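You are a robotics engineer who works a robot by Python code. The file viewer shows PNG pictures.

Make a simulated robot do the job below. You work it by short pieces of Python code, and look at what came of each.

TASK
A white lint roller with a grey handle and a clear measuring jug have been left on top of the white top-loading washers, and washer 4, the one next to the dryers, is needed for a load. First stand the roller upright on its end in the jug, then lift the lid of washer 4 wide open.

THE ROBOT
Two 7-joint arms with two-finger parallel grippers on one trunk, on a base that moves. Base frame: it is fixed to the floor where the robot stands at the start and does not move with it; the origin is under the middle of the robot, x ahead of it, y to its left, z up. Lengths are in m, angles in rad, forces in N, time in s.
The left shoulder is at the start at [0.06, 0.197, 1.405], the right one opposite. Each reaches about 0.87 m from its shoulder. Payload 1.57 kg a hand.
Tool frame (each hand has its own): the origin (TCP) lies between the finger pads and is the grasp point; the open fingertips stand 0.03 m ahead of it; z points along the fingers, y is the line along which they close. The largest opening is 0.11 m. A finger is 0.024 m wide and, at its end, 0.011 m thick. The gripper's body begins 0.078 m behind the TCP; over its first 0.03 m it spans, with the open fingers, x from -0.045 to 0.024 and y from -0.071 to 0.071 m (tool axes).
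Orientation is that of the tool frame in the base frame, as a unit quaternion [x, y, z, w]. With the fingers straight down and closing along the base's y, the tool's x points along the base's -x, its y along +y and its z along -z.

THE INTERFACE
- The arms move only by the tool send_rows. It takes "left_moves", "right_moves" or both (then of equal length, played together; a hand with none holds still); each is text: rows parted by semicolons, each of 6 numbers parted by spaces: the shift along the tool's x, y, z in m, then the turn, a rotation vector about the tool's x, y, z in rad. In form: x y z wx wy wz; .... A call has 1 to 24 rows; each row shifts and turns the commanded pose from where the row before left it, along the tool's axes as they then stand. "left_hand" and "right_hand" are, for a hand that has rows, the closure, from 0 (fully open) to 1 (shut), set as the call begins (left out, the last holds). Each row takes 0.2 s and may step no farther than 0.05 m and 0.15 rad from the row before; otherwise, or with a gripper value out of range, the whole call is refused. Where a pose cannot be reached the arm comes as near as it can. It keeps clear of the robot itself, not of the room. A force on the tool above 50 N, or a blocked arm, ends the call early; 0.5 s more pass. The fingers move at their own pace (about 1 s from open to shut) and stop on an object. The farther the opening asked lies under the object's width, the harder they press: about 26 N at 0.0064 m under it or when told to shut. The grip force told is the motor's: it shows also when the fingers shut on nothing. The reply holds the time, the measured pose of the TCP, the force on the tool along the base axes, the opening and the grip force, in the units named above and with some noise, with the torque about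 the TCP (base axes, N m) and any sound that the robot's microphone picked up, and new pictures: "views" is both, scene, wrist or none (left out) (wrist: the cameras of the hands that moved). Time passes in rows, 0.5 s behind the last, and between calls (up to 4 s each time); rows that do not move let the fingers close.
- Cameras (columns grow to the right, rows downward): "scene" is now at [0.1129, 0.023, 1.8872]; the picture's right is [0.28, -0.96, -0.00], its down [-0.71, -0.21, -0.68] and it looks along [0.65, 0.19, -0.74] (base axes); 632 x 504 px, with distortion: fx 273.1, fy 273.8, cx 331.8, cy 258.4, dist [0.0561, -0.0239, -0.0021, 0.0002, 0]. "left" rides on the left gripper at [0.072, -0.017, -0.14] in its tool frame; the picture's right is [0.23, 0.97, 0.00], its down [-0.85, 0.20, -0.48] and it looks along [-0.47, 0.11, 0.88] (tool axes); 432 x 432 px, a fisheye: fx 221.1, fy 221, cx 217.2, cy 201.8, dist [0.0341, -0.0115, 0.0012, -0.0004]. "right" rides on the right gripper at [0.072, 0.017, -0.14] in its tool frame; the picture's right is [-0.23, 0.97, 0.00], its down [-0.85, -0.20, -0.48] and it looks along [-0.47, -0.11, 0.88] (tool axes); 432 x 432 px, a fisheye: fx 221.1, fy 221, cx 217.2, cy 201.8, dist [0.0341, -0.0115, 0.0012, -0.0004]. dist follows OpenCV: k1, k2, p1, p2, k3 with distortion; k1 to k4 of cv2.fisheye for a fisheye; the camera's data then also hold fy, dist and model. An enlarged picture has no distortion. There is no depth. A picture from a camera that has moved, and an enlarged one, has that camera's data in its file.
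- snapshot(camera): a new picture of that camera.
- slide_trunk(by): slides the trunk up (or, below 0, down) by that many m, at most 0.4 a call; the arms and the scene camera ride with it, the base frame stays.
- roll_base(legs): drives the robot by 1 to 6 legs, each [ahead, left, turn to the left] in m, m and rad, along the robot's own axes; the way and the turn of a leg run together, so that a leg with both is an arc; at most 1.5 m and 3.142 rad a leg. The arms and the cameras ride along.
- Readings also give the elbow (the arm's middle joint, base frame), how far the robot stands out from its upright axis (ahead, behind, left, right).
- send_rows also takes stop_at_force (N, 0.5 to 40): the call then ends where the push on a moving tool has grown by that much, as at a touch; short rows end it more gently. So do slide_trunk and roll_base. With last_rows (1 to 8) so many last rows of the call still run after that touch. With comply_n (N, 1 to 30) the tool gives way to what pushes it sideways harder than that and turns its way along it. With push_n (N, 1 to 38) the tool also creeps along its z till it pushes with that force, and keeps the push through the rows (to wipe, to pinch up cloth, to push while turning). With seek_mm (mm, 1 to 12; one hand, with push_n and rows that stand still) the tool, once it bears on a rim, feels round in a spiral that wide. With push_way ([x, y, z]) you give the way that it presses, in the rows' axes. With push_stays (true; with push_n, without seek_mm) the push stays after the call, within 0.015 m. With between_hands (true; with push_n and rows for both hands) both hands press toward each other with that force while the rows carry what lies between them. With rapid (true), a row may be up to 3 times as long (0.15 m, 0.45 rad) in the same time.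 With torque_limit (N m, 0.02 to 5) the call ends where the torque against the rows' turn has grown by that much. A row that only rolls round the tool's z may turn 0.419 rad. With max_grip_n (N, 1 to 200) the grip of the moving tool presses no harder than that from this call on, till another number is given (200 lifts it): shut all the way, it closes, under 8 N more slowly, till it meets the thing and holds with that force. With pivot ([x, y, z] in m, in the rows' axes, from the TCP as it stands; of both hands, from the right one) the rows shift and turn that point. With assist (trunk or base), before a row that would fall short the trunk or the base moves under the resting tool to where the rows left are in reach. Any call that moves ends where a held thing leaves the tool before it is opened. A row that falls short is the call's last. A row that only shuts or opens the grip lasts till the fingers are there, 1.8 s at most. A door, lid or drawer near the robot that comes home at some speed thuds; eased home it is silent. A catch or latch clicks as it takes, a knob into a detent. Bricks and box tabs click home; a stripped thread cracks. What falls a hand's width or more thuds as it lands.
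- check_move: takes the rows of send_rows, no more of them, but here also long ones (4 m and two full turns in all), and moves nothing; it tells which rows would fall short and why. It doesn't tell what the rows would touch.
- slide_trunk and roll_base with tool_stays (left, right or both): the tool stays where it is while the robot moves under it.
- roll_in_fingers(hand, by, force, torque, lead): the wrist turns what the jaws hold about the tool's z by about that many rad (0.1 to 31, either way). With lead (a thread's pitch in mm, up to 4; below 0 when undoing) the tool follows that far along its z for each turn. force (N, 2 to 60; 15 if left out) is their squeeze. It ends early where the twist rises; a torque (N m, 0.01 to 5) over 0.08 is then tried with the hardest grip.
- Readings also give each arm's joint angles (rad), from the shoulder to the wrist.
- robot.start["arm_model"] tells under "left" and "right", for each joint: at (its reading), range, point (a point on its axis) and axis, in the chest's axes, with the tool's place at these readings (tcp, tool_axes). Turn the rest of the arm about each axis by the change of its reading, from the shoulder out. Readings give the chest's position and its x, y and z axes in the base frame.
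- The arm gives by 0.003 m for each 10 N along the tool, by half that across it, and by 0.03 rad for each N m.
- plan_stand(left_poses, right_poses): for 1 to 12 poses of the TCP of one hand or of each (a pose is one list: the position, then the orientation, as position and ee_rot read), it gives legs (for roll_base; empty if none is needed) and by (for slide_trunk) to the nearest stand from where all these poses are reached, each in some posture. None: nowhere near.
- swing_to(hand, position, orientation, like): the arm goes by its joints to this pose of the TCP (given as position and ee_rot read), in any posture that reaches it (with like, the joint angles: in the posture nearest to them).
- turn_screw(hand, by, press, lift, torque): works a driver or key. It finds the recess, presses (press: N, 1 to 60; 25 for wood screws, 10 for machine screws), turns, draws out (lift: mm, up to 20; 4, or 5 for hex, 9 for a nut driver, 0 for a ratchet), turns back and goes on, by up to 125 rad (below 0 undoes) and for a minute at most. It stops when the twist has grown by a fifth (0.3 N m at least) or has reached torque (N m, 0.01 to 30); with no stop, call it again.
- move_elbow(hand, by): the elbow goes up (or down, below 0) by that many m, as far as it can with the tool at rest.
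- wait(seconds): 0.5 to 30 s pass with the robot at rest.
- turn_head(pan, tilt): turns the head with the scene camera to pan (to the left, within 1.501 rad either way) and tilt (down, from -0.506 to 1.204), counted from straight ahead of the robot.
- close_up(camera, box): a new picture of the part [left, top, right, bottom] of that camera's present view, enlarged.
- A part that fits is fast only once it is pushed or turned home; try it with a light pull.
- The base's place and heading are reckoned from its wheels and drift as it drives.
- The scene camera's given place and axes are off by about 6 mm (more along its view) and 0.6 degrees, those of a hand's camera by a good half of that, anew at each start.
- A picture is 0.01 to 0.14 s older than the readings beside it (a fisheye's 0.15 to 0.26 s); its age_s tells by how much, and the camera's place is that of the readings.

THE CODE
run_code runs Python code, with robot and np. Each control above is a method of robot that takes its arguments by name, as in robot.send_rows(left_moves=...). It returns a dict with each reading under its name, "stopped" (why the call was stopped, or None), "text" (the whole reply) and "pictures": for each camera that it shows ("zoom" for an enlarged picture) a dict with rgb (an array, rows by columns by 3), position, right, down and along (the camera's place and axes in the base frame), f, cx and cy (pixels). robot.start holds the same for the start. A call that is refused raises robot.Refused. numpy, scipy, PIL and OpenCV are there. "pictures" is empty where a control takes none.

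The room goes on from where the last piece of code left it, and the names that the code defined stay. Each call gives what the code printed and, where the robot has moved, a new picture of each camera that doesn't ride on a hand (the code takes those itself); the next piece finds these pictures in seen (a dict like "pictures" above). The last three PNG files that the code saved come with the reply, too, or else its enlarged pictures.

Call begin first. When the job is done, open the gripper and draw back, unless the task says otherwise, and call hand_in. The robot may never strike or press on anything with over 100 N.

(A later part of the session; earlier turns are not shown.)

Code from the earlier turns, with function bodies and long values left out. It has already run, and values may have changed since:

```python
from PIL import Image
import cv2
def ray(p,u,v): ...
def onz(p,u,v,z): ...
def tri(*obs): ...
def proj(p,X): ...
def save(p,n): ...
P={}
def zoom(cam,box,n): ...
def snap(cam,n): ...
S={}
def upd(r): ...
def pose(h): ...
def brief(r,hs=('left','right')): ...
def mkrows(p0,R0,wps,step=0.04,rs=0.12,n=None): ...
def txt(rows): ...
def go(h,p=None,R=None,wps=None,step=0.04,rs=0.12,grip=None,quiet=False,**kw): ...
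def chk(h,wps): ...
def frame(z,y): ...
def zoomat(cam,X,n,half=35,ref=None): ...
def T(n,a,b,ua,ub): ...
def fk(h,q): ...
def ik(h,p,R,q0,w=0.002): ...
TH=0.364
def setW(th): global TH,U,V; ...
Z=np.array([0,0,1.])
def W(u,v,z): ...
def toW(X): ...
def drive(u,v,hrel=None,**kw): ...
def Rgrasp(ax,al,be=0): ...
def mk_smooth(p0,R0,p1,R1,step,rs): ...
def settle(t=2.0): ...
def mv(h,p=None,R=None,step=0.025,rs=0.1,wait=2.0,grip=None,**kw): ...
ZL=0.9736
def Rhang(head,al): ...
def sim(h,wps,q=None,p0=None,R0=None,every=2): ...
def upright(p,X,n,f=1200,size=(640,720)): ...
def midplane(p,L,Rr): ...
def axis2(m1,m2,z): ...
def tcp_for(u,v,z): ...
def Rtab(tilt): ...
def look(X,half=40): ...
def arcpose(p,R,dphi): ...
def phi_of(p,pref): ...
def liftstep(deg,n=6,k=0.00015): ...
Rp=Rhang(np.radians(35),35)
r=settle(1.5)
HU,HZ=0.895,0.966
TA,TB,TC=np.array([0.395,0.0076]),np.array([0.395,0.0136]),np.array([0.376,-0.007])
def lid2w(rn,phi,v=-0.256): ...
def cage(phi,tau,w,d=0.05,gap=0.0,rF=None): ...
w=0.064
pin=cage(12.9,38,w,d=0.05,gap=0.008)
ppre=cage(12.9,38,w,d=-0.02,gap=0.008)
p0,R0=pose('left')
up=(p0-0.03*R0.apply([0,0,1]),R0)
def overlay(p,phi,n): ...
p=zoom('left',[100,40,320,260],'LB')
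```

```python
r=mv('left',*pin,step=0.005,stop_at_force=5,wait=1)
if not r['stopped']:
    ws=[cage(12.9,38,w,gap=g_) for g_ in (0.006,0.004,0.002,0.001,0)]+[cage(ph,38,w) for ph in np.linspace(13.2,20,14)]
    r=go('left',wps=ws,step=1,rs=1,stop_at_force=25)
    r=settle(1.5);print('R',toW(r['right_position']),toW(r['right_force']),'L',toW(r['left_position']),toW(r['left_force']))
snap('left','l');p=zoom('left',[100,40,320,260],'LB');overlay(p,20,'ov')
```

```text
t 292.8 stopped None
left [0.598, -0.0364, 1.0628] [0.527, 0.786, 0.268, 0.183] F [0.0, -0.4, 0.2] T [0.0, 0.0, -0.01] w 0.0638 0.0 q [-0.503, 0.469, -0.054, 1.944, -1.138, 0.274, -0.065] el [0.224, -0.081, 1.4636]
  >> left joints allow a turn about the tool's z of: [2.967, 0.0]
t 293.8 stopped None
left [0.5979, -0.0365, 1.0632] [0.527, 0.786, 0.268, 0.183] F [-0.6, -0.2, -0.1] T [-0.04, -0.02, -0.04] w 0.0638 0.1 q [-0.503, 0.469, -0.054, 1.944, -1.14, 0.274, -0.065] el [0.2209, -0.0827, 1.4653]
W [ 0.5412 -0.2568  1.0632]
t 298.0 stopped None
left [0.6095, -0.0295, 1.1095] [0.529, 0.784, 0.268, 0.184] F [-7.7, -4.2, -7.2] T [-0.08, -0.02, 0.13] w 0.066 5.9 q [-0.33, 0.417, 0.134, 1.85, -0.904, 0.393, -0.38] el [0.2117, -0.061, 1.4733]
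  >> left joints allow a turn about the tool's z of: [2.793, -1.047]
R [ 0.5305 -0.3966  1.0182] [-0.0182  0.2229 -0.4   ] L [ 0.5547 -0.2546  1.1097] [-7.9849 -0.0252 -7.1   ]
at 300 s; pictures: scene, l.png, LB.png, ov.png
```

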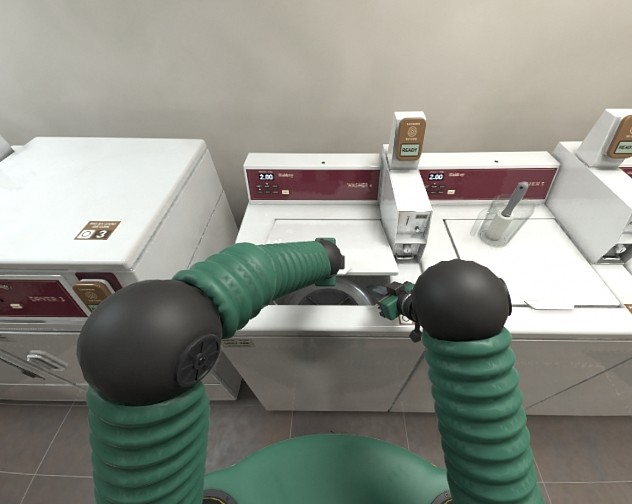

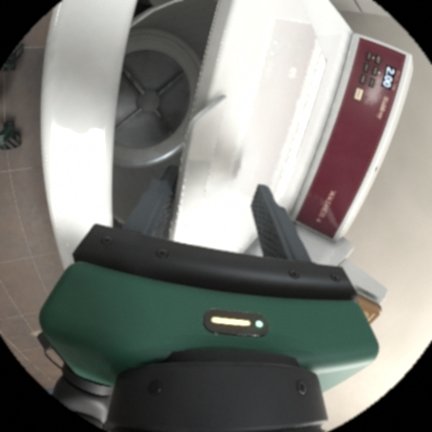

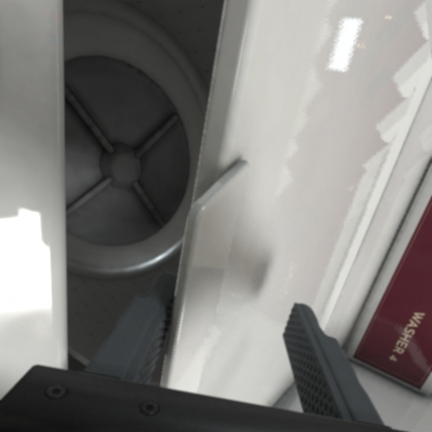

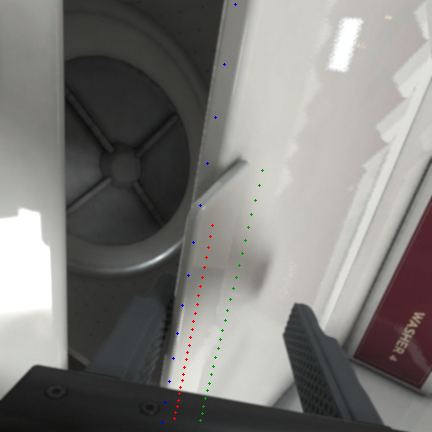

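```python
mv('right',W(0.47,-0.445,1.04),Rp,step=0.007,wait=0.5)
sim('right',[(W(0.33,-0.62,1.20),Rhang(np.radians(15),70))])
mv('right',W(0.33,-0.62,1.20),Rhang(np.radians(15),70),step=0.014,rs=0.05,wait=1)
def arcgo(a,b,n,tau=38,w=0.064,tau2=None,**kw):
    ws=[]
    ck={k:kw.pop(k) for k in ('d','rF','gap') if k in kw}
    for i in range(1,n+1):
        s=(1-np.cos(np.pi*i/n))/2
        ws.append(cage(a+(b-a)*s,tau if tau2 is None else tau+(tau2-tau)*s,w,**ck))
    r=go('left',wps=ws,step=1,rs=1,**kw)
    r2=settle(1.5);print('L',toW(r2['left_position']),'aim',toW(ws[-1][0]),'F',toW(r2['left_force']),r2['left_gripper_width'])
    return r
arcgo(19.5,33,18,stop_at_force=15)
arcgo(33,46,18,stop_at_force=15)
snap('left','l');p=zoom('left',[100,40,320,260],'LB');overlay(p,45,'ov')
```

```text
>> right joints allow a turn about the tool's z of: [5.934, -0.349]
t 304.1 stopped None
right [0.6005, -0.2371, 1.0375] [-0.422, 0.78, 0.219, 0.407] F [0.5, -0.3, -0.4] T [0.02, -0.02, 0.01] w 0.0001 18.0 q [-0.295, 0.56, -0.646, 2.402, 2.061, 1.08, -2.667] el [0.3624, -0.3247, 1.4506]
W [ 0.4688 -0.4439  1.0375]
[-0.3   0.53 -0.67  2.41  2.02  1.04 -2.63] 0.0 elbow [ 0.21 -0.44  1.46]
[-0.35  0.22 -0.82  2.43  1.58  0.75 -2.26] 0.0 elbow [ 0.12 -0.47  1.5 ]
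[-0.19 -0.14 -0.7   2.32  0.56  0.66 -1.27] 0.0 elbow [ 0.02 -0.5   1.52]
[-0.04 -0.22 -0.6   2.17  0.19  0.91 -0.93] 0.0 elbow [-0.01 -0.5   1.51]
[-0.03 -0.22 -0.6   2.15  0.16  0.94 -0.9 ] 0.0 elbow [-0.01 -0.49  1.51]
--
  >> right joints allow a turn about the tool's z of: [4.014, -2.269]
t 312.3 stopped None
right [0.5388, -0.4534, 1.1988] [-0.313, 0.933, 0.059, 0.166] F [-0.7, 0.3, 1.3] T [0.03, 0.01, 0.0] w 0.0001 18.6 q [-0.112, -0.236, -0.674, 2.143, 0.14, 0.949, -0.888] el [0.1721, -0.469, 1.5107]
W [ 0.3309 -0.6216  1.1988]
t 316.8 stopped None
left [0.649, -0.0158, 1.1902] [0.529, 0.785, 0.267, 0.178] F [-12.0, -4.0, -2.0] T [-0.06, 0.19, 0.13] w 0.0661 5.4 q [-0.178, 0.445, 0.305, 1.538, -0.649, 0.654, -0.742] el [0.2131, -0.0416, 1.4697]
  >> left joints allow a turn about the tool's z of: [2.443, -2.269]
L [ 0.5969 -0.2566  1.1904] aim [ 0.5982 -0.256   1.1883] F [-12.6444   0.9845  -3.2   ] 0.066
t 322.6 stopped None
left [0.6988, 0.0035, 1.2574] [0.531, 0.782, 0.27, 0.18] F [-13.0, -3.3, 1.4] T [-0.11, 0.28, 0.11] w 0.0657 4.3 q [-0.157, 0.602, 0.365, 1.089, -0.567, 0.911, -0.963] el [0.2555, -0.0312, 1.4423]
  >> left joints allow a turn about the tool's z of: [2.269, -3.491]
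L [ 0.6497 -0.2572  1.2575] aim [ 0.6533 -0.256   1.2521] F [-13.8499   2.0076   2.3   ] 0.0657
at 324 s; pictures: scene, l.png, LB.png, ov.png
```

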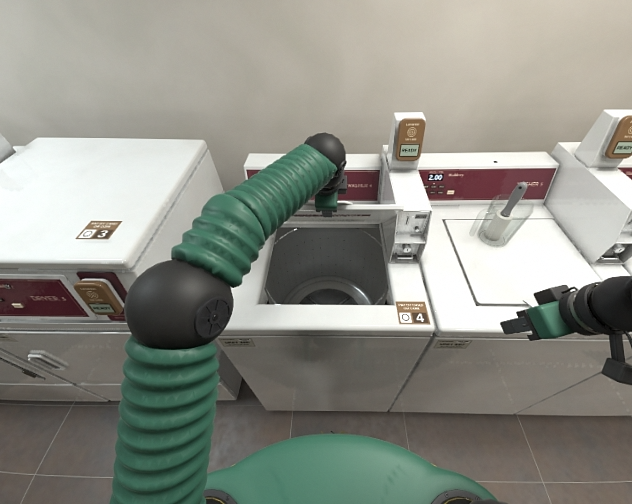

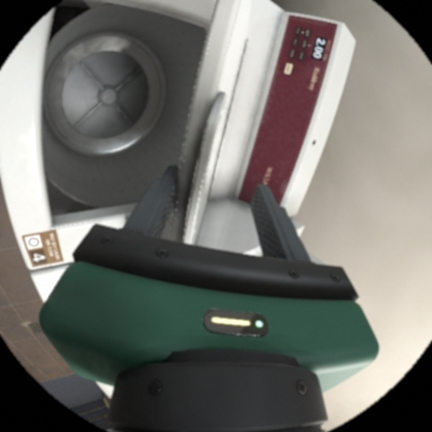

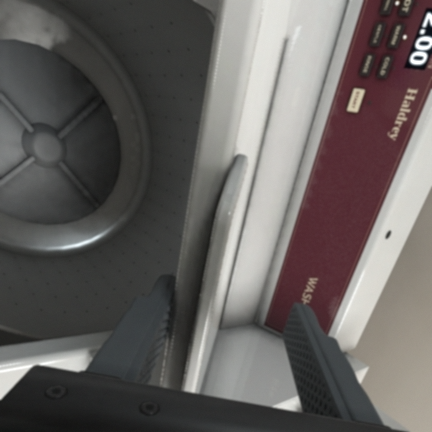

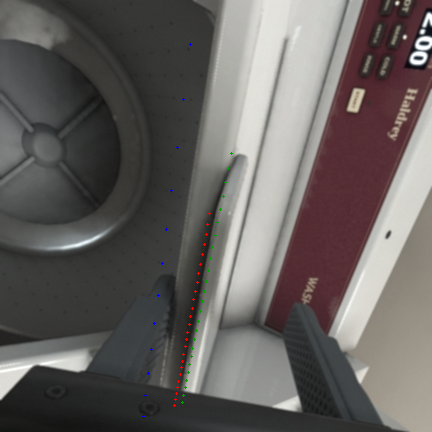

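```python
def onv(p,u,v,vv):
    o,d=ray(p,u,v);return toW(o+d*(vv-o@V)/(d@V))
def stat(r):
    p,R=pose('left');print(r['stopped'],'L',toW(p),'z',toW(R.apply([0,0,1])).round(3),'x',toW(R.apply([1,0,0])).round(3),'F',toW(r['left_force']).round(1),r['left_gripper_width'],r['left_joint angles'],'el',toW(r['left_elbow']).round(2))
p0,R0=pose('left');ph=np.radians(46)
go('left',p0+0.0015*(-np.cos(ph)*U+np.sin(ph)*Z),R0,quiet=True);stat(settle(1))
r=upd(robot.slide_trunk(by=0.15,tool_stays='left'));stat(r);stat(settle(1))
snap('left','la')
r=upd(robot.roll_base(legs=[[0,0,-0.35]],tool_stays='left'));stat(r);stat(settle(1.5));print(toW([*S['robot x, y, heading'][:2],0]),S['robot x, y, heading'][2]-TH)
snap('left','lb');snap('right','r');
```

```text
None L [ 0.65   -0.2572  1.2577] z [ 0.616  0.002 -0.788] x [0.003 1.    0.005] F [-10.8   1.5   0.8] 0.0656 [-0.157, 0.599, 0.365, 1.094, -0.567, 0.908, -0.962] el [ 0.22 -0.12  1.44]
None L [ 0.6539 -0.2572  1.2529] z [ 0.617  0.005 -0.787] x [0.002 1.    0.007] F [-7.5  0.7 -3.3] 0.0655 [-0.22, 0.7, 0.22, 1.405, -0.757, 0.518, -0.67] el [ 0.24 -0.13  1.57]
None L [ 0.6539 -0.2572  1.253 ] z [ 0.622 -0.    -0.783] x [0.003 1.    0.002] F [-6.3  0.2 -4.3] 0.0653 [-0.223, 0.698, 0.216, 1.41, -0.761, 0.511, -0.665] el [ 0.24 -0.14  1.57]
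None L [ 0.6535 -0.2582  1.2528] z [ 0.622 -0.005 -0.783] x [0.011 1.    0.002] F [-5.7 -0.1 -4.7] 0.0656 [0.031, 0.483, 0.031, 1.77, -0.745, 0.325, -0.6] el [ 0.25 -0.17  1.61]
None L [ 0.6512 -0.2583  1.2519] z [ 0.625 -0.004 -0.781] x [0.009 1.    0.002] F [-6.2  0.7 -5.3] 0.0654 [0.023, 0.482, 0.021, 1.78, -0.752, 0.314, -0.586] el [ 0.26 -0.17  1.61]
[-0.0361 -0.2776  0.    ] -0.339
at 334 s; pictures: scene, la.png, lb.png, r.png
```

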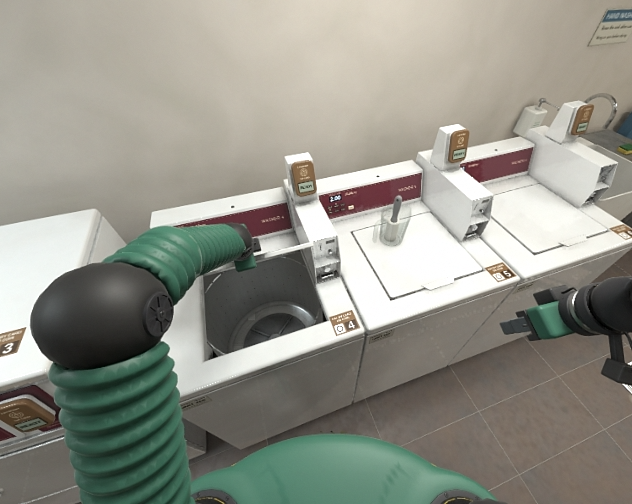

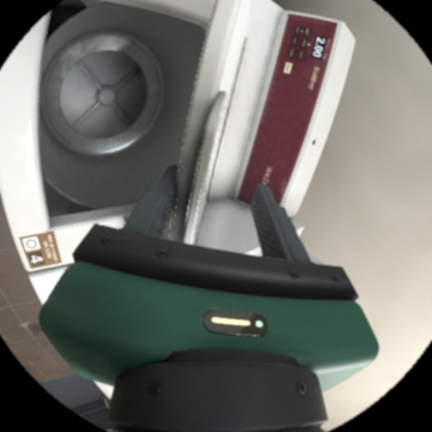

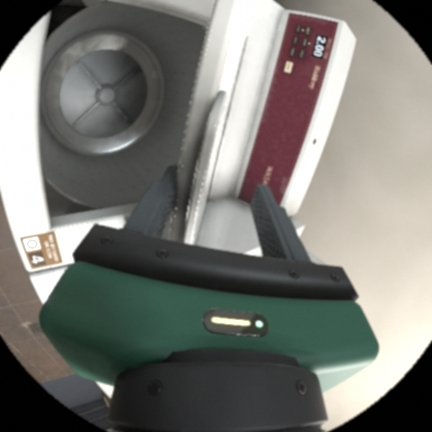

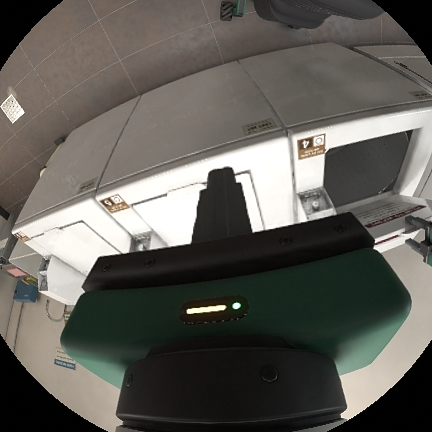

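```python
r=upd(robot.slide_trunk(by=-0.06,tool_stays='left'));stat(settle(1))
arcgo(46,56,14,stop_at_force=15,d=0.048)
for i in range(3):
    r=upd(robot.roll_base(legs=[[0,0,-0.353]],tool_stays='left'));stat(r);st=r['stopped'];stat(settle(1.5));print(toW([*S['robot x, y, heading'][:2],0]),S['robot x, y, heading'][2]-TH)
    if st or np.linalg.norm(S['left_force'])>22:break
r=upd(robot.turn_head(pan=1.3,tilt=0.7))
snap('left','lb');snap('right','r');
```

```text
None L [ 0.6523 -0.2589  1.253 ] z [ 0.625 -0.004 -0.781] x [0.009 1.    0.002] F [-5.8 -0.4 -3.1] 0.0654 [0.134, 0.398, 0.164, 1.707, -0.625, 0.469, -0.757] el [ 0.23 -0.15  1.57]
t 340.4 stopped None
left [0.7452, 0.0213, 1.2935] [0.531, 0.785, 0.265, 0.178] F [-6.3, -3.4, -1.9] T [-0.12, 0.33, -0.01] w 0.0654 3.4 q [0.211, 0.518, 0.25, 1.381, -0.504, 0.682, -0.956] el [0.3038, -0.0313, 1.5501]
  >> left joints allow a turn about the tool's z of: [2.269, -4.712]
L [ 0.6994 -0.258   1.2935] aim [ 0.7019 -0.256   1.2931] F [-7.9104  0.1604 -1.3   ] 0.0654
None L [ 0.7008 -0.2618  1.2924] z [ 0.606 -0.004 -0.795] x [0.013 1.    0.004] F [-5.2  1.6 -4.2] 0.065 [0.604, 0.316, 0.147, 1.681, -0.354, 0.536, -1.108] el [ 0.27 -0.19  1.58]
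None L [ 0.6998 -0.2616  1.2902] z [ 0.599 -0.005 -0.801] x [0.014 1.    0.003] F [-4.2 -0.3 -2.9] 0.0649 [0.606, 0.316, 0.15, 1.681, -0.347, 0.545, -1.112] el [ 0.27 -0.19  1.58]
[-0.0343 -0.2718  0.    ] -0.7030000000000001
None L [ 0.7003 -0.2637  1.2903] z [ 0.598 -0.012 -0.802] x [ 0.019  1.    -0.   ] F [-5.3  0.7 -3.6] 0.0652 [1.037, 0.201, 0.049, 1.836, -0.094, 0.468, -1.449] el [ 0.27 -0.24  1.59]
None L [ 0.6979 -0.2647  1.2881] z [ 0.59  -0.01  -0.807] x [0.017 1.    0.   ] F [-4.3 -0.3 -3.7] 0.0649 [1.035, 0.201, 0.049, 1.838, -0.093, 0.475, -1.445] el [ 0.27 -0.24  1.59]
[-0.0335 -0.2752  0.    ] -1.0630000000000002
None L [ 0.6981 -0.266   1.2878] z [ 0.589 -0.02  -0.808] x [ 0.026  1.    -0.005] F [-3.8  0.1 -3.7] 0.0649 [1.473, 0.199, -0.07, 1.841, 0.218, 0.485, -1.869] el [ 0.26 -0.3   1.6 ]
None L [ 0.6961 -0.2674  1.2864] z [ 0.581 -0.018 -0.814] x [ 0.022  1.    -0.006] F [-5.2 -0.1 -3.1] 0.0649 [1.47, 0.201, -0.073, 1.841, 0.211, 0.492, -1.862] el [ 0.26 -0.3   1.6 ]
[-0.0341 -0.2747  0.    ] -1.419
at 359 s; pictures: scene, lb.png, r.png
```

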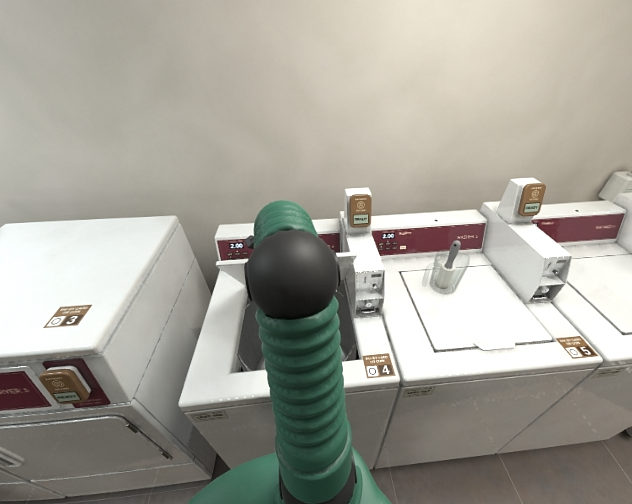

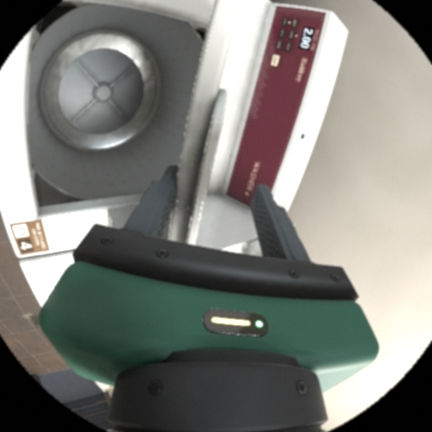

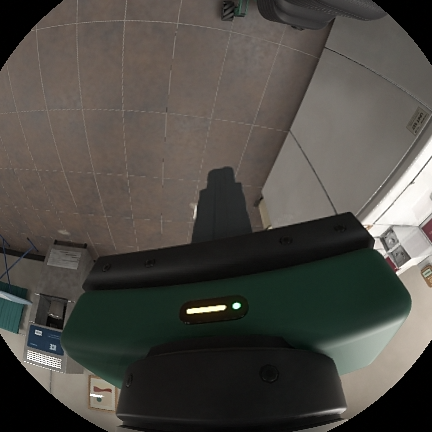

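```python
s=snap('scene','s7')
for n,uv in dict(oFL=(231,373),oFR=(361,360),l5FL=(433,351),f1=(200,408),f2=(400,383),f3=(580,369)).items(): print(n,toW(onz(s,*uv,ZL)))
zoom('scene',[200,215,380,358],'K2')
p=zoom('left',[100,40,320,260],'LB')
import functools
def lid2w(rn,phi,v=None):
    if v is None:v=VT
    ph=np.radians(phi);return W(HU-rn[0]*np.cos(ph)+rn[1]*np.sin(ph),v,HZ+rn[0]*np.sin(ph)+rn[1]*np.cos(ph))
VT=-0.264
overlay(p,55,'ov')
# console hole seen before and after the turn
print(toW(onz(P['la'],313.5,142.5,1.13)),toW(onz(P['lb'],303,136.5,1.13)))
print(toW(onz(P['la'],35,250,ZL)),toW(onz(P['lb'],29,236,ZL)))
```

```text
oFL [ 0.5159 -0.059   0.9736]
oFR [ 0.5091 -0.4643  0.9736]
l5FL [ 0.5142 -0.7052  0.9736]
f1 [0.4242 0.0089 0.9736]
f2 [ 0.424  -0.5652  0.9736]
f3 [ 0.4074 -1.1247  0.9736]
[ 1.0342 -0.237   1.13  ] [ 1.0417 -0.2496  1.13  ]
[ 0.476  -0.5049  0.9736] [ 0.4854 -0.5109  0.9736]
at 359 s; pictures: K2.png, LB.png, ov.png
```

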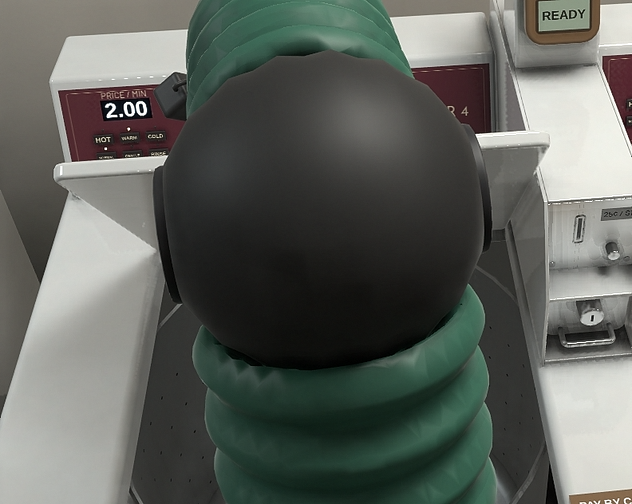

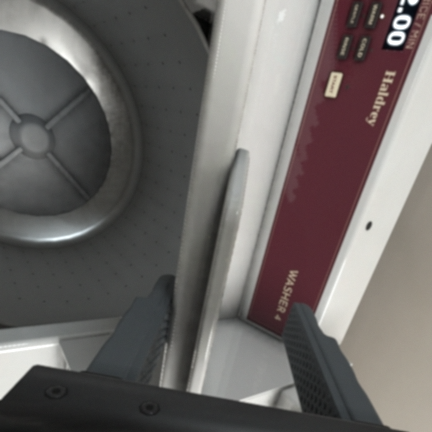

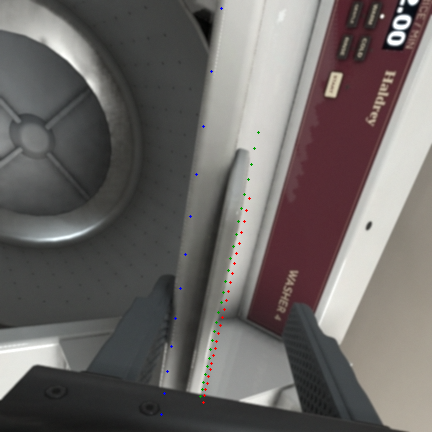

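```python
HU=0.901
arcgo(55,64,12,stop_at_force=15,d=0.05)
r=drive(0.078,-0.272,tool_stays='left');stat(r);stat(settle(1.5))
print(toW(S['right_position']),toW(pose('right')[1].apply([0,0,1])))
rc=(W(0.30,-0.72,1.33),Rhang(np.radians(-10),60));rd=(W(0.50,-0.66,1.37),Rhang(np.radians(48),12))
sim('right',[rc,rd]);
p0,R0=pose('right');chk('right',[rc,rd])
snap('left','lb');
```

```text
t 361.9 stopped None
left [0.7925, 0.0336, 1.3187] [0.53, 0.783, 0.268, 0.183] F [-4.7, -2.8, -0.6] T [-0.11, 0.24, -0.03] w 0.0648 2.5 q [1.442, 0.318, -0.098, 1.597, 0.176, 0.576, -1.791] el [0.3901, -0.165, 1.5793]
  >> left joints allow a turn about the tool's z of: [1.745, -5.411]
L [ 0.7479 -0.2642  1.3187] aim [ 0.7502 -0.264   1.3164] F [-6.5376 -0.7144 -0.6   ] 0.0648
base W [ 0.074  -0.2742] hrel -1.42 None
None L [ 0.7482 -0.2625  1.319 ] z [ 0.617  0.002 -0.787] x [-0.001  1.     0.002] F [-3.4 -0.7 -1.8] 0.0647 [1.429, -0.028, -0.113, 2.033, 0.161, 0.48, -1.813] el [ 0.31 -0.3   1.61]
None L [ 0.7492 -0.2635  1.3158] z [ 0.61  -0.    -0.792] x [0.002 1.    0.002] F [-4.4  0.3 -1.8] 0.0647 [1.429, -0.028, -0.113, 2.035, 0.157, 0.487, -1.813] el [ 0.31 -0.3   1.61]
[-0.2127 -0.6838  1.2904] [ 0.1428 -0.3183 -0.9372]
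[-0.14 -0.24 -0.68  2.15  0.14  0.93 -0.88] 0.0 elbow [-0.15 -0.32  1.6 ]
[-0.19 -0.27 -0.59  2.18  0.14  0.92 -0.83] 0.0 elbow [-0.15 -0.32  1.6 ]
[-0.3  -0.27 -0.45  2.18  0.19  0.9  -0.78] 0.0 elbow [-0.15 -0.32  1.6 ]
[-0.45 -0.16 -0.32  2.09  0.29  0.87 -0.77] 0.0 elbow [-0.13 -0.35  1.61]
[-0.55  0.02 -0.21  1.9   0.38  0.87 -0.82] 0.0 elbow [-0.09 -0.4   1.61]
[-0.61  0.2  -0.14  1.66  0.43  0.91 -0.86] 0.0 elbow [-0.05 -0.43  1.59]
[-0.63  0.32 -0.1   1.49  0.44  0.96 -0.88] 0.0 elbow [-0.02 -0.46  1.58]
[-0.64  0.34 -0.1   1.47  0.44  0.97 -0.88] 0.0 elbow [-0.02 -0.46  1.58]
--
[-0.62  0.35 -0.09  1.46  0.47  0.97 -0.91] 0.0 elbow [-0.02 -0.46  1.58]
[-0.54  0.41 -0.01  1.4   0.64  1.01 -1.11] 0.0 elbow [-0.01 -0.48  1.57]
[-0.44  0.58  0.13  1.22  0.84  1.14 -1.37] 0.0 elbow [ 0.01 -0.52  1.54]
[-0.44  0.89  0.26  0.82  0.94  1.35 -1.49] 0.0 elbow [ 0.04 -0.57  1.46]
[-0.55  1.25  0.33  0.23  0.99  1.56 -1.44] 0.0173 elbow [ 0.1  -0.59  1.36]
[-0.56  1.28  0.37  0.23  1.02  1.56 -1.5 ] 0.0335 elbow [ 0.1  -0.58  1.35]
--
right hand would fall short: row 2 (row 2: the arm would meet the robot's body; short by 0.045 m and 0.262 rad; no clear posture reaches the last pose from here; it does with the base 0.071 m ahead and 0.071 to the left; it does with the tool turned by [-0.035, -0.105, -0.506] rad about the base axes; with assist the robot looks for a place from which the rows are in reach)
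at 368 s; pictures: scene, lb.png
```

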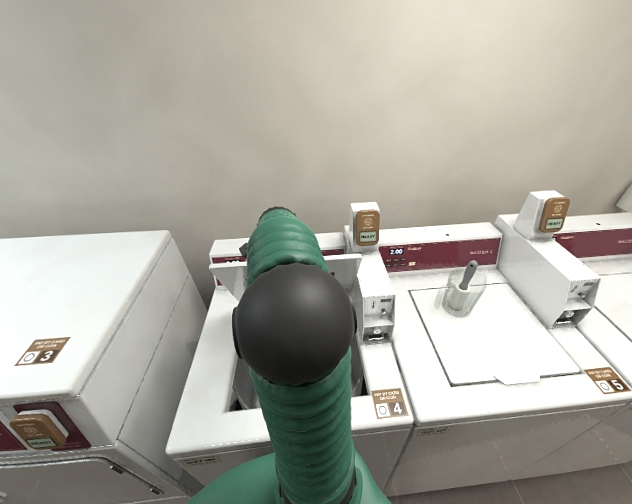

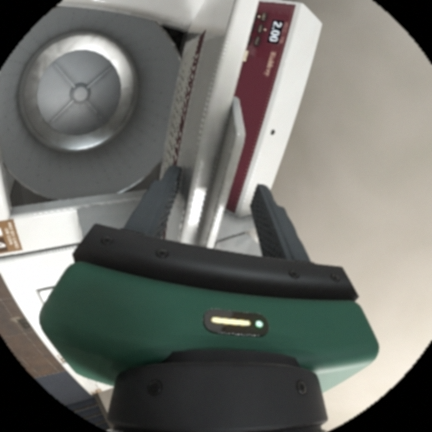

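```python
rd=(W(0.43,-0.68,1.37),Rhang(np.radians(24),17))
c=chk('right',[rc,rd])
if 'every row' in c['text']:
    mv('right',*rc,step=0.018,rs=0.05,wait=0.5)
    mv('right',*rd,step=0.012,rs=0.05,wait=2.5)
stat(settle(0.5))
def side(half=32):
    X=pose('left')[0]+0.01*Z;p=zoomat('right',X,'K0',half=half);q=upright(p,X,'T1',f=2300*32/half,size=(700,700));return q
snap('right','r');q=side()
```

```text
every row is in reach
  >> right joints allow a turn about the tool's z of: [1.745, -2.269]
t 378.5 stopped None
right [0.5473, -0.5566, 1.3278] [-0.099, 0.961, 0.029, 0.256] F [-0.3, -0.8, 0.8] T [-0.03, 0.0, -0.03] w 0.0001 17.3 q [-0.607, 0.337, -0.061, 1.47, 0.422, 0.963, -0.866] el [0.156, -0.4368, 1.5789]
W [ 0.3004 -0.7205  1.3278]
  >> right joints allow a turn about the tool's z of: [3.491, -1.222]
t 387.6 stopped None
right [0.6525, -0.4723, 1.3695] [-0.313, 0.742, 0.231, 0.547] F [-0.3, 0.6, -0.6] T [0.0, 0.0, 0.05] w 0.0001 17.6 q [-0.337, 0.696, 0.305, 1.244, 1.185, 1.124, -1.812] el [0.2126, -0.5131, 1.5108]
W [ 0.4294 -0.6815  1.3695]
None L [ 0.7489 -0.2633  1.3167] z [ 0.61   0.003 -0.792] x [0.001 1.    0.004] F [-6.   0.5  0.2] 0.0649 [1.429, -0.03, -0.115, 2.033, 0.157, 0.492, -1.815] el [ 0.31 -0.3   1.61]
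at 388 s; pictures: scene, r.png, K0.png, T1.png
```

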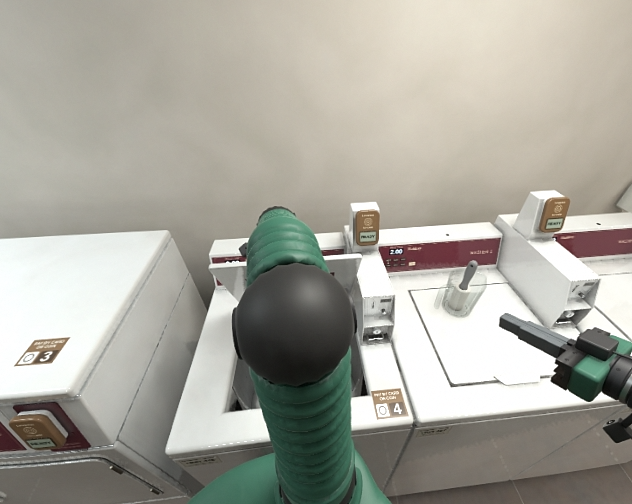

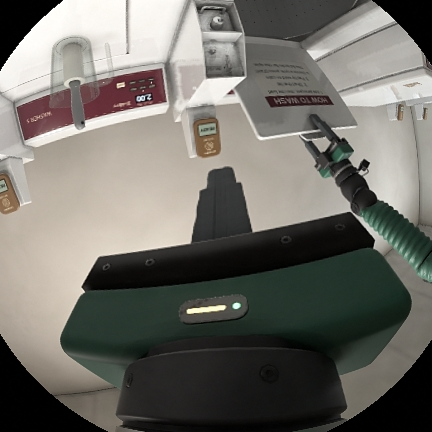

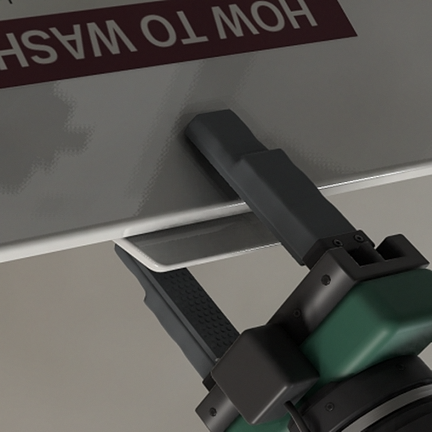

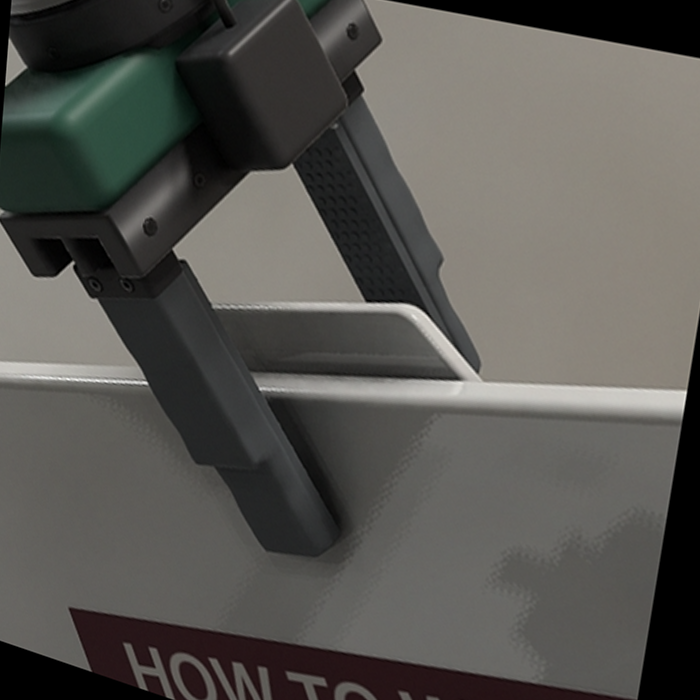

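```python
arcgo(64,80,20,stop_at_force=12,rF=0.350)
r=upd(robot.slide_trunk(by=0.11,tool_stays='left'));stat(settle(1.5))
p0,R0=pose('right');mv('right',p0-0.06*Z,R0,step=0.006,wait=2)
q=side();snap('left','lb');
```

```text
t 393.0 stopped None
left [0.8784, 0.069, 1.3526] [0.531, 0.782, 0.271, 0.184] F [-1.7, -1.9, -0.3] T [-0.09, 0.1, 0.0] w 0.0643 1.5 q [1.415, 0.218, -0.124, 1.616, 0.161, 0.648, -1.777] el [0.4658, -0.1354, 1.5921]
  >> left joints allow a turn about the tool's z of: [1.396, -5.411]
L [ 0.841  -0.2633  1.3526] aim [ 0.8401 -0.264   1.3528] F [-2.0819 -1.4267 -0.6   ] 0.0643
None L [ 0.8421 -0.2639  1.353 ] z [ 0.62  -0.002 -0.785] x [0.004 1.    0.001] F [-1.8  0.2 -1.3] 0.0644 [1.489, 0.326, -0.035, 1.838, 0.241, 0.318, -1.876] el [ 0.41 -0.3   1.69]
  >> right joints allow a turn about the tool's z of: [4.887, -1.047]
t 403.9 stopped None
right [0.655, -0.4705, 1.4187] [-0.312, 0.742, 0.23, 0.546] F [0.4, -0.9, 0.6] T [0.0, 0.03, 0.0] w 0.0001 17.8 q [-0.321, 0.764, 0.319, 1.335, 1.229, 1.077, -1.974] el [0.2198, -0.5246, 1.6062]
W [ 0.4324 -0.6808  1.4187]
at 404 s; pictures: scene, K0.png, T1.png, lb.png
```

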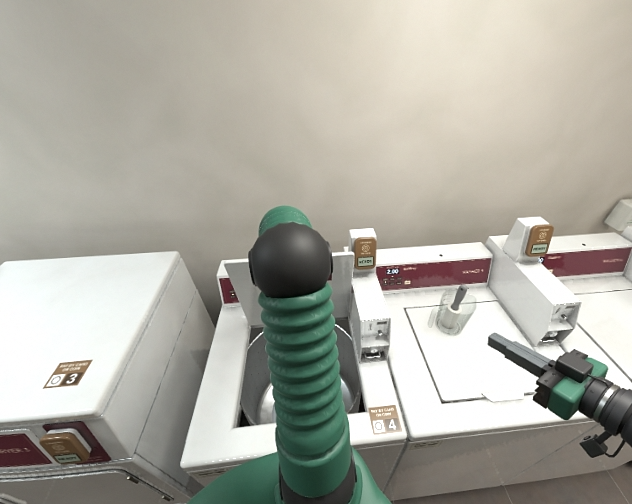

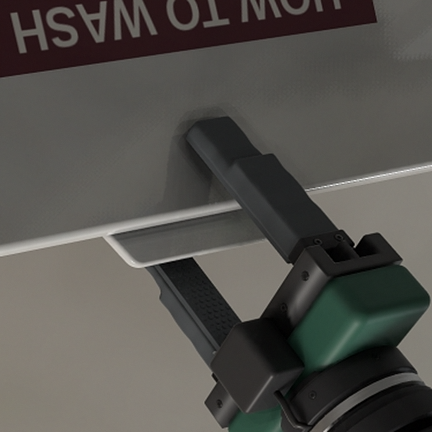

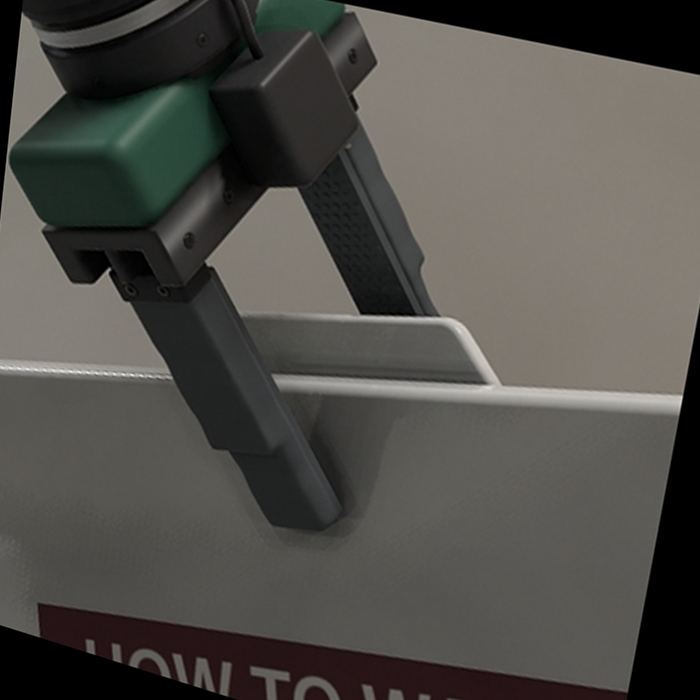

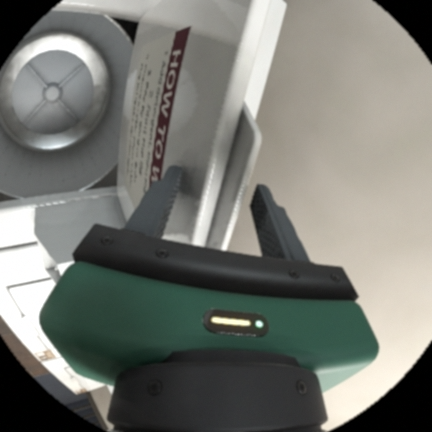

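```python
chk('left',[cage(ph,38,0.064,rF=0.35) for ph in (85,90,95,100,105,110)])
r=arcgo(80,92,24,stop_at_force=5,rF=0.350)
q=side();snap('left','lb');
```

```text
every row is in reach
t 409.7 stopped None
left [0.9436, 0.0947, 1.3603] [0.527, 0.784, 0.271, 0.184] F [0.0, -0.3, -0.7] T [-0.01, -0.02, 0.02] w 0.0637 0.0 q [1.45, 0.517, -0.073, 1.513, 0.206, 0.452, -1.803] el [0.5414, -0.0993, 1.6573]
  >> left joints allow a turn about the tool's z of: [2.094, -5.411]
L [ 0.911  -0.2638  1.36  ] aim [ 0.913  -0.264   1.3594] F [ 0.5932 -0.6694  0.2   ] 0.0637
at 411 s; pictures: scene, K0.png, T1.png, lb.png
```

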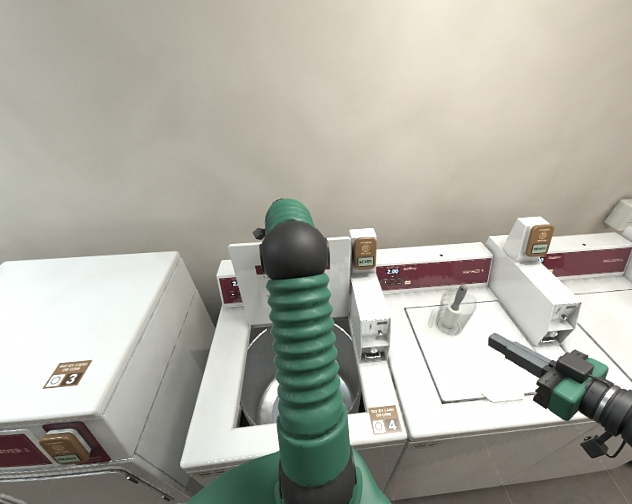

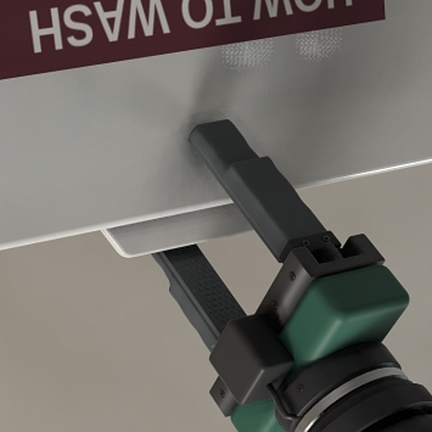

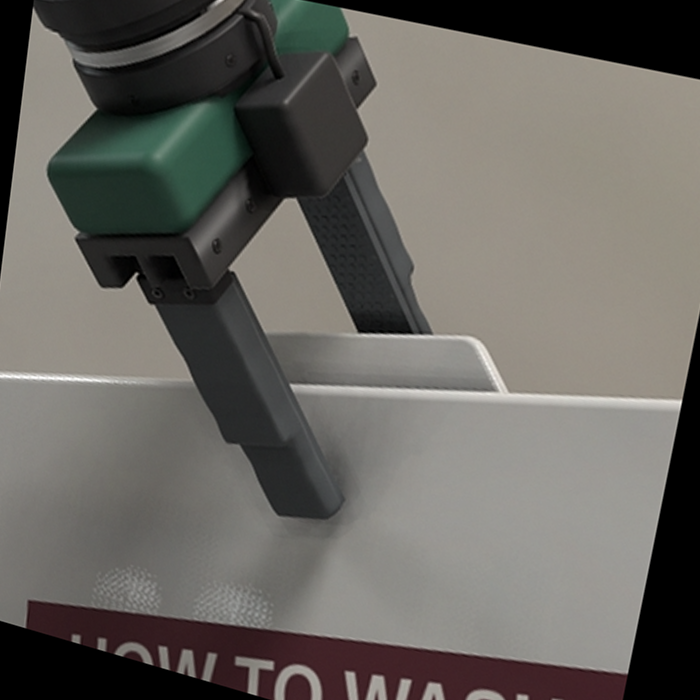

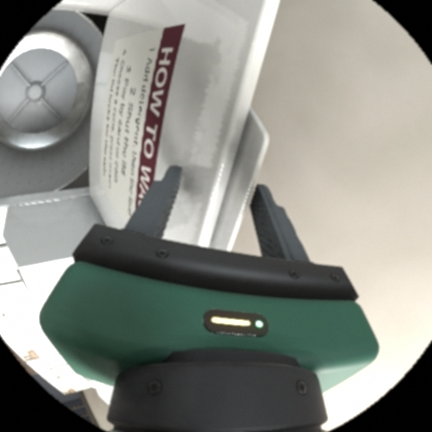

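```python
r=arcgo(92,99,22,stop_at_force=4,rF=0.348)
q=side();snap('left','lb');
```

```text
t 414.8 stopped stopped in row 15 (left hand): the force on the tool changed by as much as was asked; the commanded pose now lies on the row's line, as far along as the tool got
left [0.9723, 0.1051, 1.3551] [0.53, 0.783, 0.269, 0.184] F [-1.1, -1.4, 0.3] T [0.02, 0.03, 0.0] w 0.0641 0.3 q [1.452, 0.621, -0.073, 1.351, 0.201, 0.513, -1.792] el [0.5653, -0.0884, 1.6381]
  >> left joints allow a turn about the tool's z of: [1.92, -5.236]
  >> stopped in row 15 (left hand): the force on the tool changed by as much as was asked; the commanded pose now lies on the row's line, as far along as the tool got
L [ 0.9412 -0.2651  1.3552] aim [ 0.9553 -0.264   1.3542] F [ 0.1864  0.464  -0.4   ] 0.0638
at 416 s; pictures: scene, K0.png, T1.png, lb.png
```

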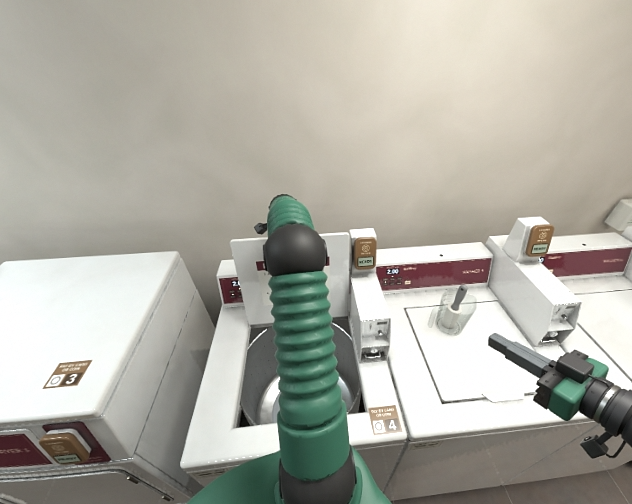

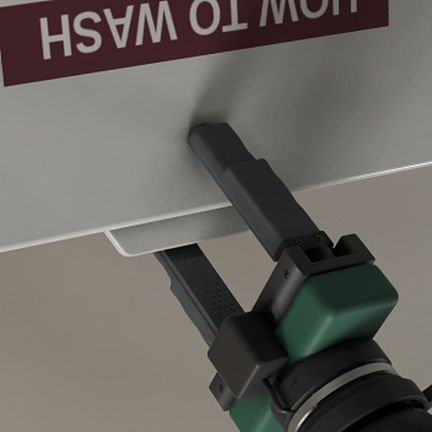

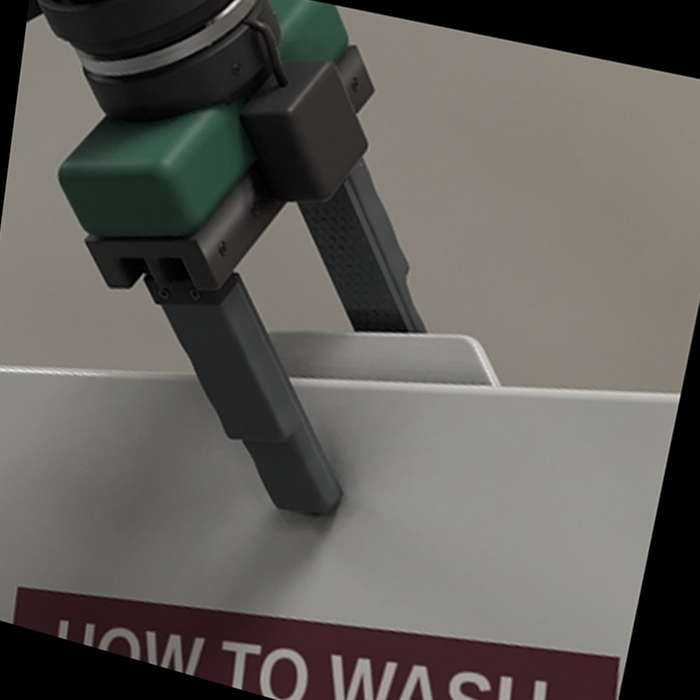

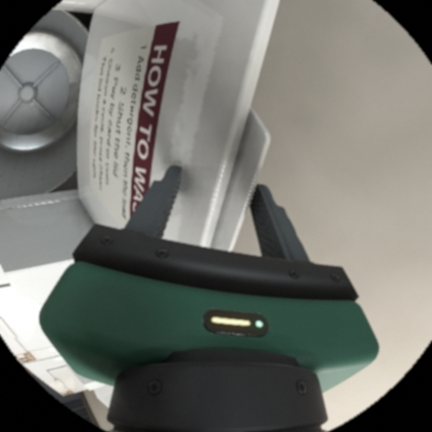

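```python
for i in range(4):
    p0,R0=pose('left')
    r=go('left',p0+0.002*U-0.0002*Z,R0,step=0.0005,stop_at_force=7,quiet=True)
    r2=settle(1.2);print(r['stopped'],toW(r2['left_position']),toW(r2['left_force']).round(1),r2['left_gripper_width'],r2['left_grip_force'])
    if r['stopped'] or toW(r2['left_force'])[0]<-6:break
snap('left','lb');
```

```text
None [ 0.9415 -0.2651  1.3547] [-2.3 -0.1  0.8] 0.0645 0.5
None [ 0.9414 -0.2659  1.355 ] [-6.3  0.4 -0.1] 0.0647 2.7
at 422 s; pictures: scene, lb.png
```

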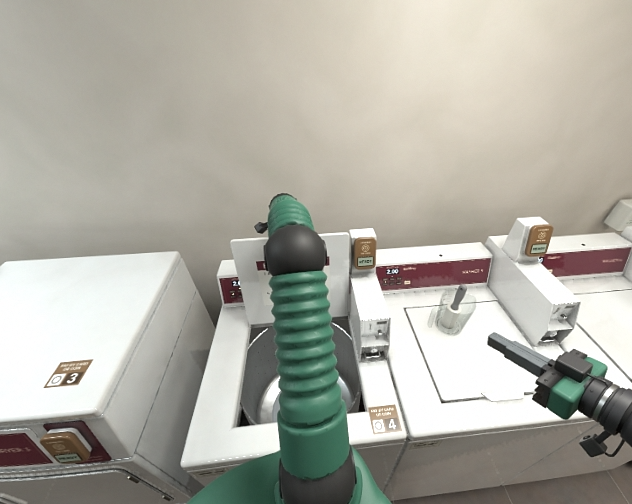

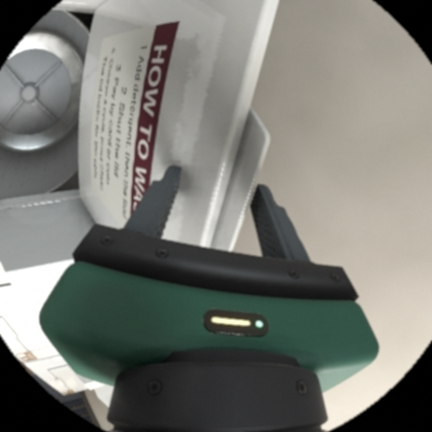

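```python
p0,R0=pose('left')
go('left',p0-0.004*U,R0,step=0.001,quiet=True)
r=upd(robot.send_rows(left_moves='0 0 0 0 0 0;0 0 0 0 0 0',left_hand=0.05));stat(settle(1))
a=zoomat('right',W(0.95,-0.26,1.30),'O1',half=45)
stat(settle(5))
b=zoomat('right',W(0.95,-0.26,1.30),'O2',half=45);snap('left','lb');
```

```text
None L [ 0.9416 -0.2645  1.3531] z [ 0.612  0.003 -0.791] x [0.004 1.    0.006] F [ 0.6 -0.1 -0.3] 0.1042 [1.443, 0.627, -0.082, 1.349, 0.192, 0.511, -1.785] el [ 0.49 -0.29  1.64]
None L [ 0.9416 -0.2644  1.3531] z [ 0.612  0.003 -0.791] x [0.004 1.    0.006] F [ 0.8  0.4 -0.8] 0.1042 [1.443, 0.627, -0.082, 1.349, 0.192, 0.511, -1.785] el [ 0.49 -0.29  1.64]
at 430 s; pictures: scene, O1.png, O2.png, lb.png
```

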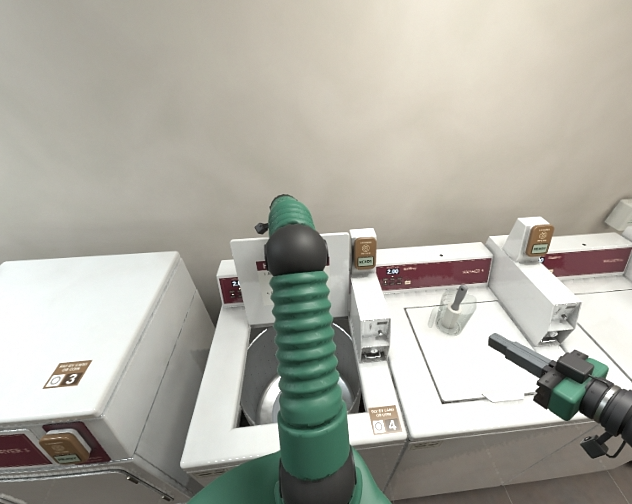

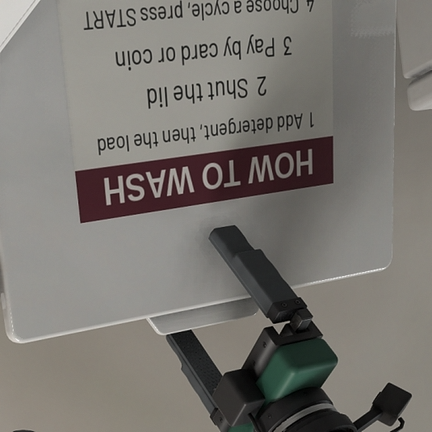

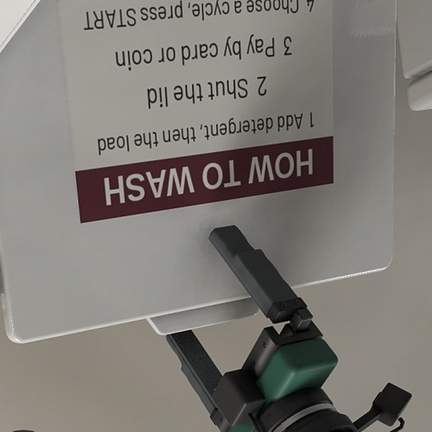

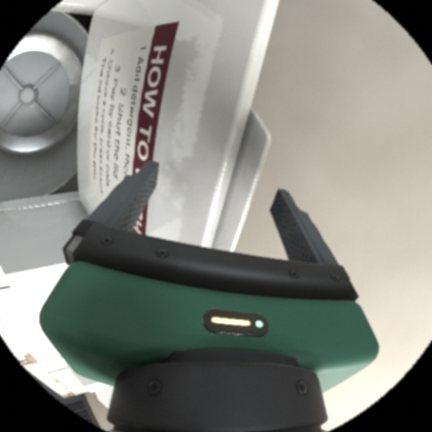

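```python
p0,R0=pose('left')
mv('left',p0-0.08*R0.apply([0,0,1]),R0,step=0.005,stop_at_force=3,wait=0.5)
mv('left',W(0.76,-0.20,1.47),Rtab(25),step=0.012,rs=0.05,wait=1)
r=drive(-0.20,-0.40);settle(2)
r=upd(robot.send_rows(right_moves='0 0 0 0 0 0',right_hand=0.0))
mv('left',W(0.36,-0.10,1.47),Rtab(5),step=0.02,wait=2)
r=upd(robot.turn_head(pan=1.25,tilt=0.7));settle(1)
brief(settle(3))
zoomat('scene',W(0.81,-0.85,1.07),'F1',half=40);zoomat('scene',W(0.8,-0.26,1.15),'F2',half=90);snap('right','r');
```

```text
t 436.4 stopped None
left [0.9266, 0.0858, 1.4171] [0.532, 0.782, 0.27, 0.181] F [-0.1, -0.3, 0.1] T [0.0, 0.03, 0.0] w 0.1042 0.2 q [1.433, 0.405, -0.096, 1.497, 0.168, 0.586, -1.775] el [0.5141, -0.1126, 1.6763]
  >> left joints allow a turn about the tool's z of: [1.92, -5.411]
t 436.9 stopped None
left [0.9267, 0.0858, 1.417] [0.532, 0.782, 0.27, 0.18] F [0.5, 0.2, -0.5] T [0.01, 0.0, 0.02] w 0.1042 0.0 q [1.433, 0.405, -0.096, 1.496, 0.168, 0.586, -1.775] el [0.513, -0.1117, 1.6781]
W [ 0.8919 -0.2658  1.417 ]
  >> left joints allow a turn about the tool's z of: [1.047, -5.061]
t 442.5 stopped None
left [0.778, 0.0986, 1.4683] [0.544, 0.81, 0.179, 0.123] F [0.6, -0.3, 0.0] T [0.04, 0.0, 0.0] w 0.1042 0.0 q [1.56, 0.133, -0.154, 1.609, 0.175, 0.986, -1.922] el [0.4364, -0.1334, 1.7113]
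W [ 0.7587 -0.1985  1.4683]
base W [-0.1939 -0.395 ] hrel -1.4209999999999998 None
  >> left joints allow a turn about the tool's z of: [0.524, -5.934]
t 455.8 stopped None
left [0.3687, 0.0405, 1.4719] [0.561, 0.826, 0.041, 0.025] F [0.1, 0.0, 0.1] T [0.02, -0.02, -0.03] w 0.1042 0.0 q [1.969, 0.401, -0.377, 1.194, 0.22, 1.51, -2.475] el [0.2499, -0.2645, 1.6798]
W [ 0.3572 -0.0999  1.4719]
t 460.8 stopped None
left [0.3687, 0.0405, 1.4719] [0.561, 0.826, 0.041, 0.025] F [-0.5, 0.3, 0.3] T [0.0, -0.02, -0.01] w 0.1042 0.0 q [1.969, 0.401, -0.377, 1.194, 0.22, 1.51, -2.475] el [0.2499, -0.2645, 1.6798]
right [0.4453, -0.6919, 1.4204] [-0.311, 0.741, 0.231, 0.549] F [0.5, 0.3, -0.2] T [-0.03, 0.0, -0.03] w 0.11 0.1 q [-0.307, 0.757, 0.323, 1.347, 1.232, 1.084, -1.981] el [0.0134, -0.7436, 1.6088]
at 461 s; pictures: scene, F1.png, F2.png, r.png
```

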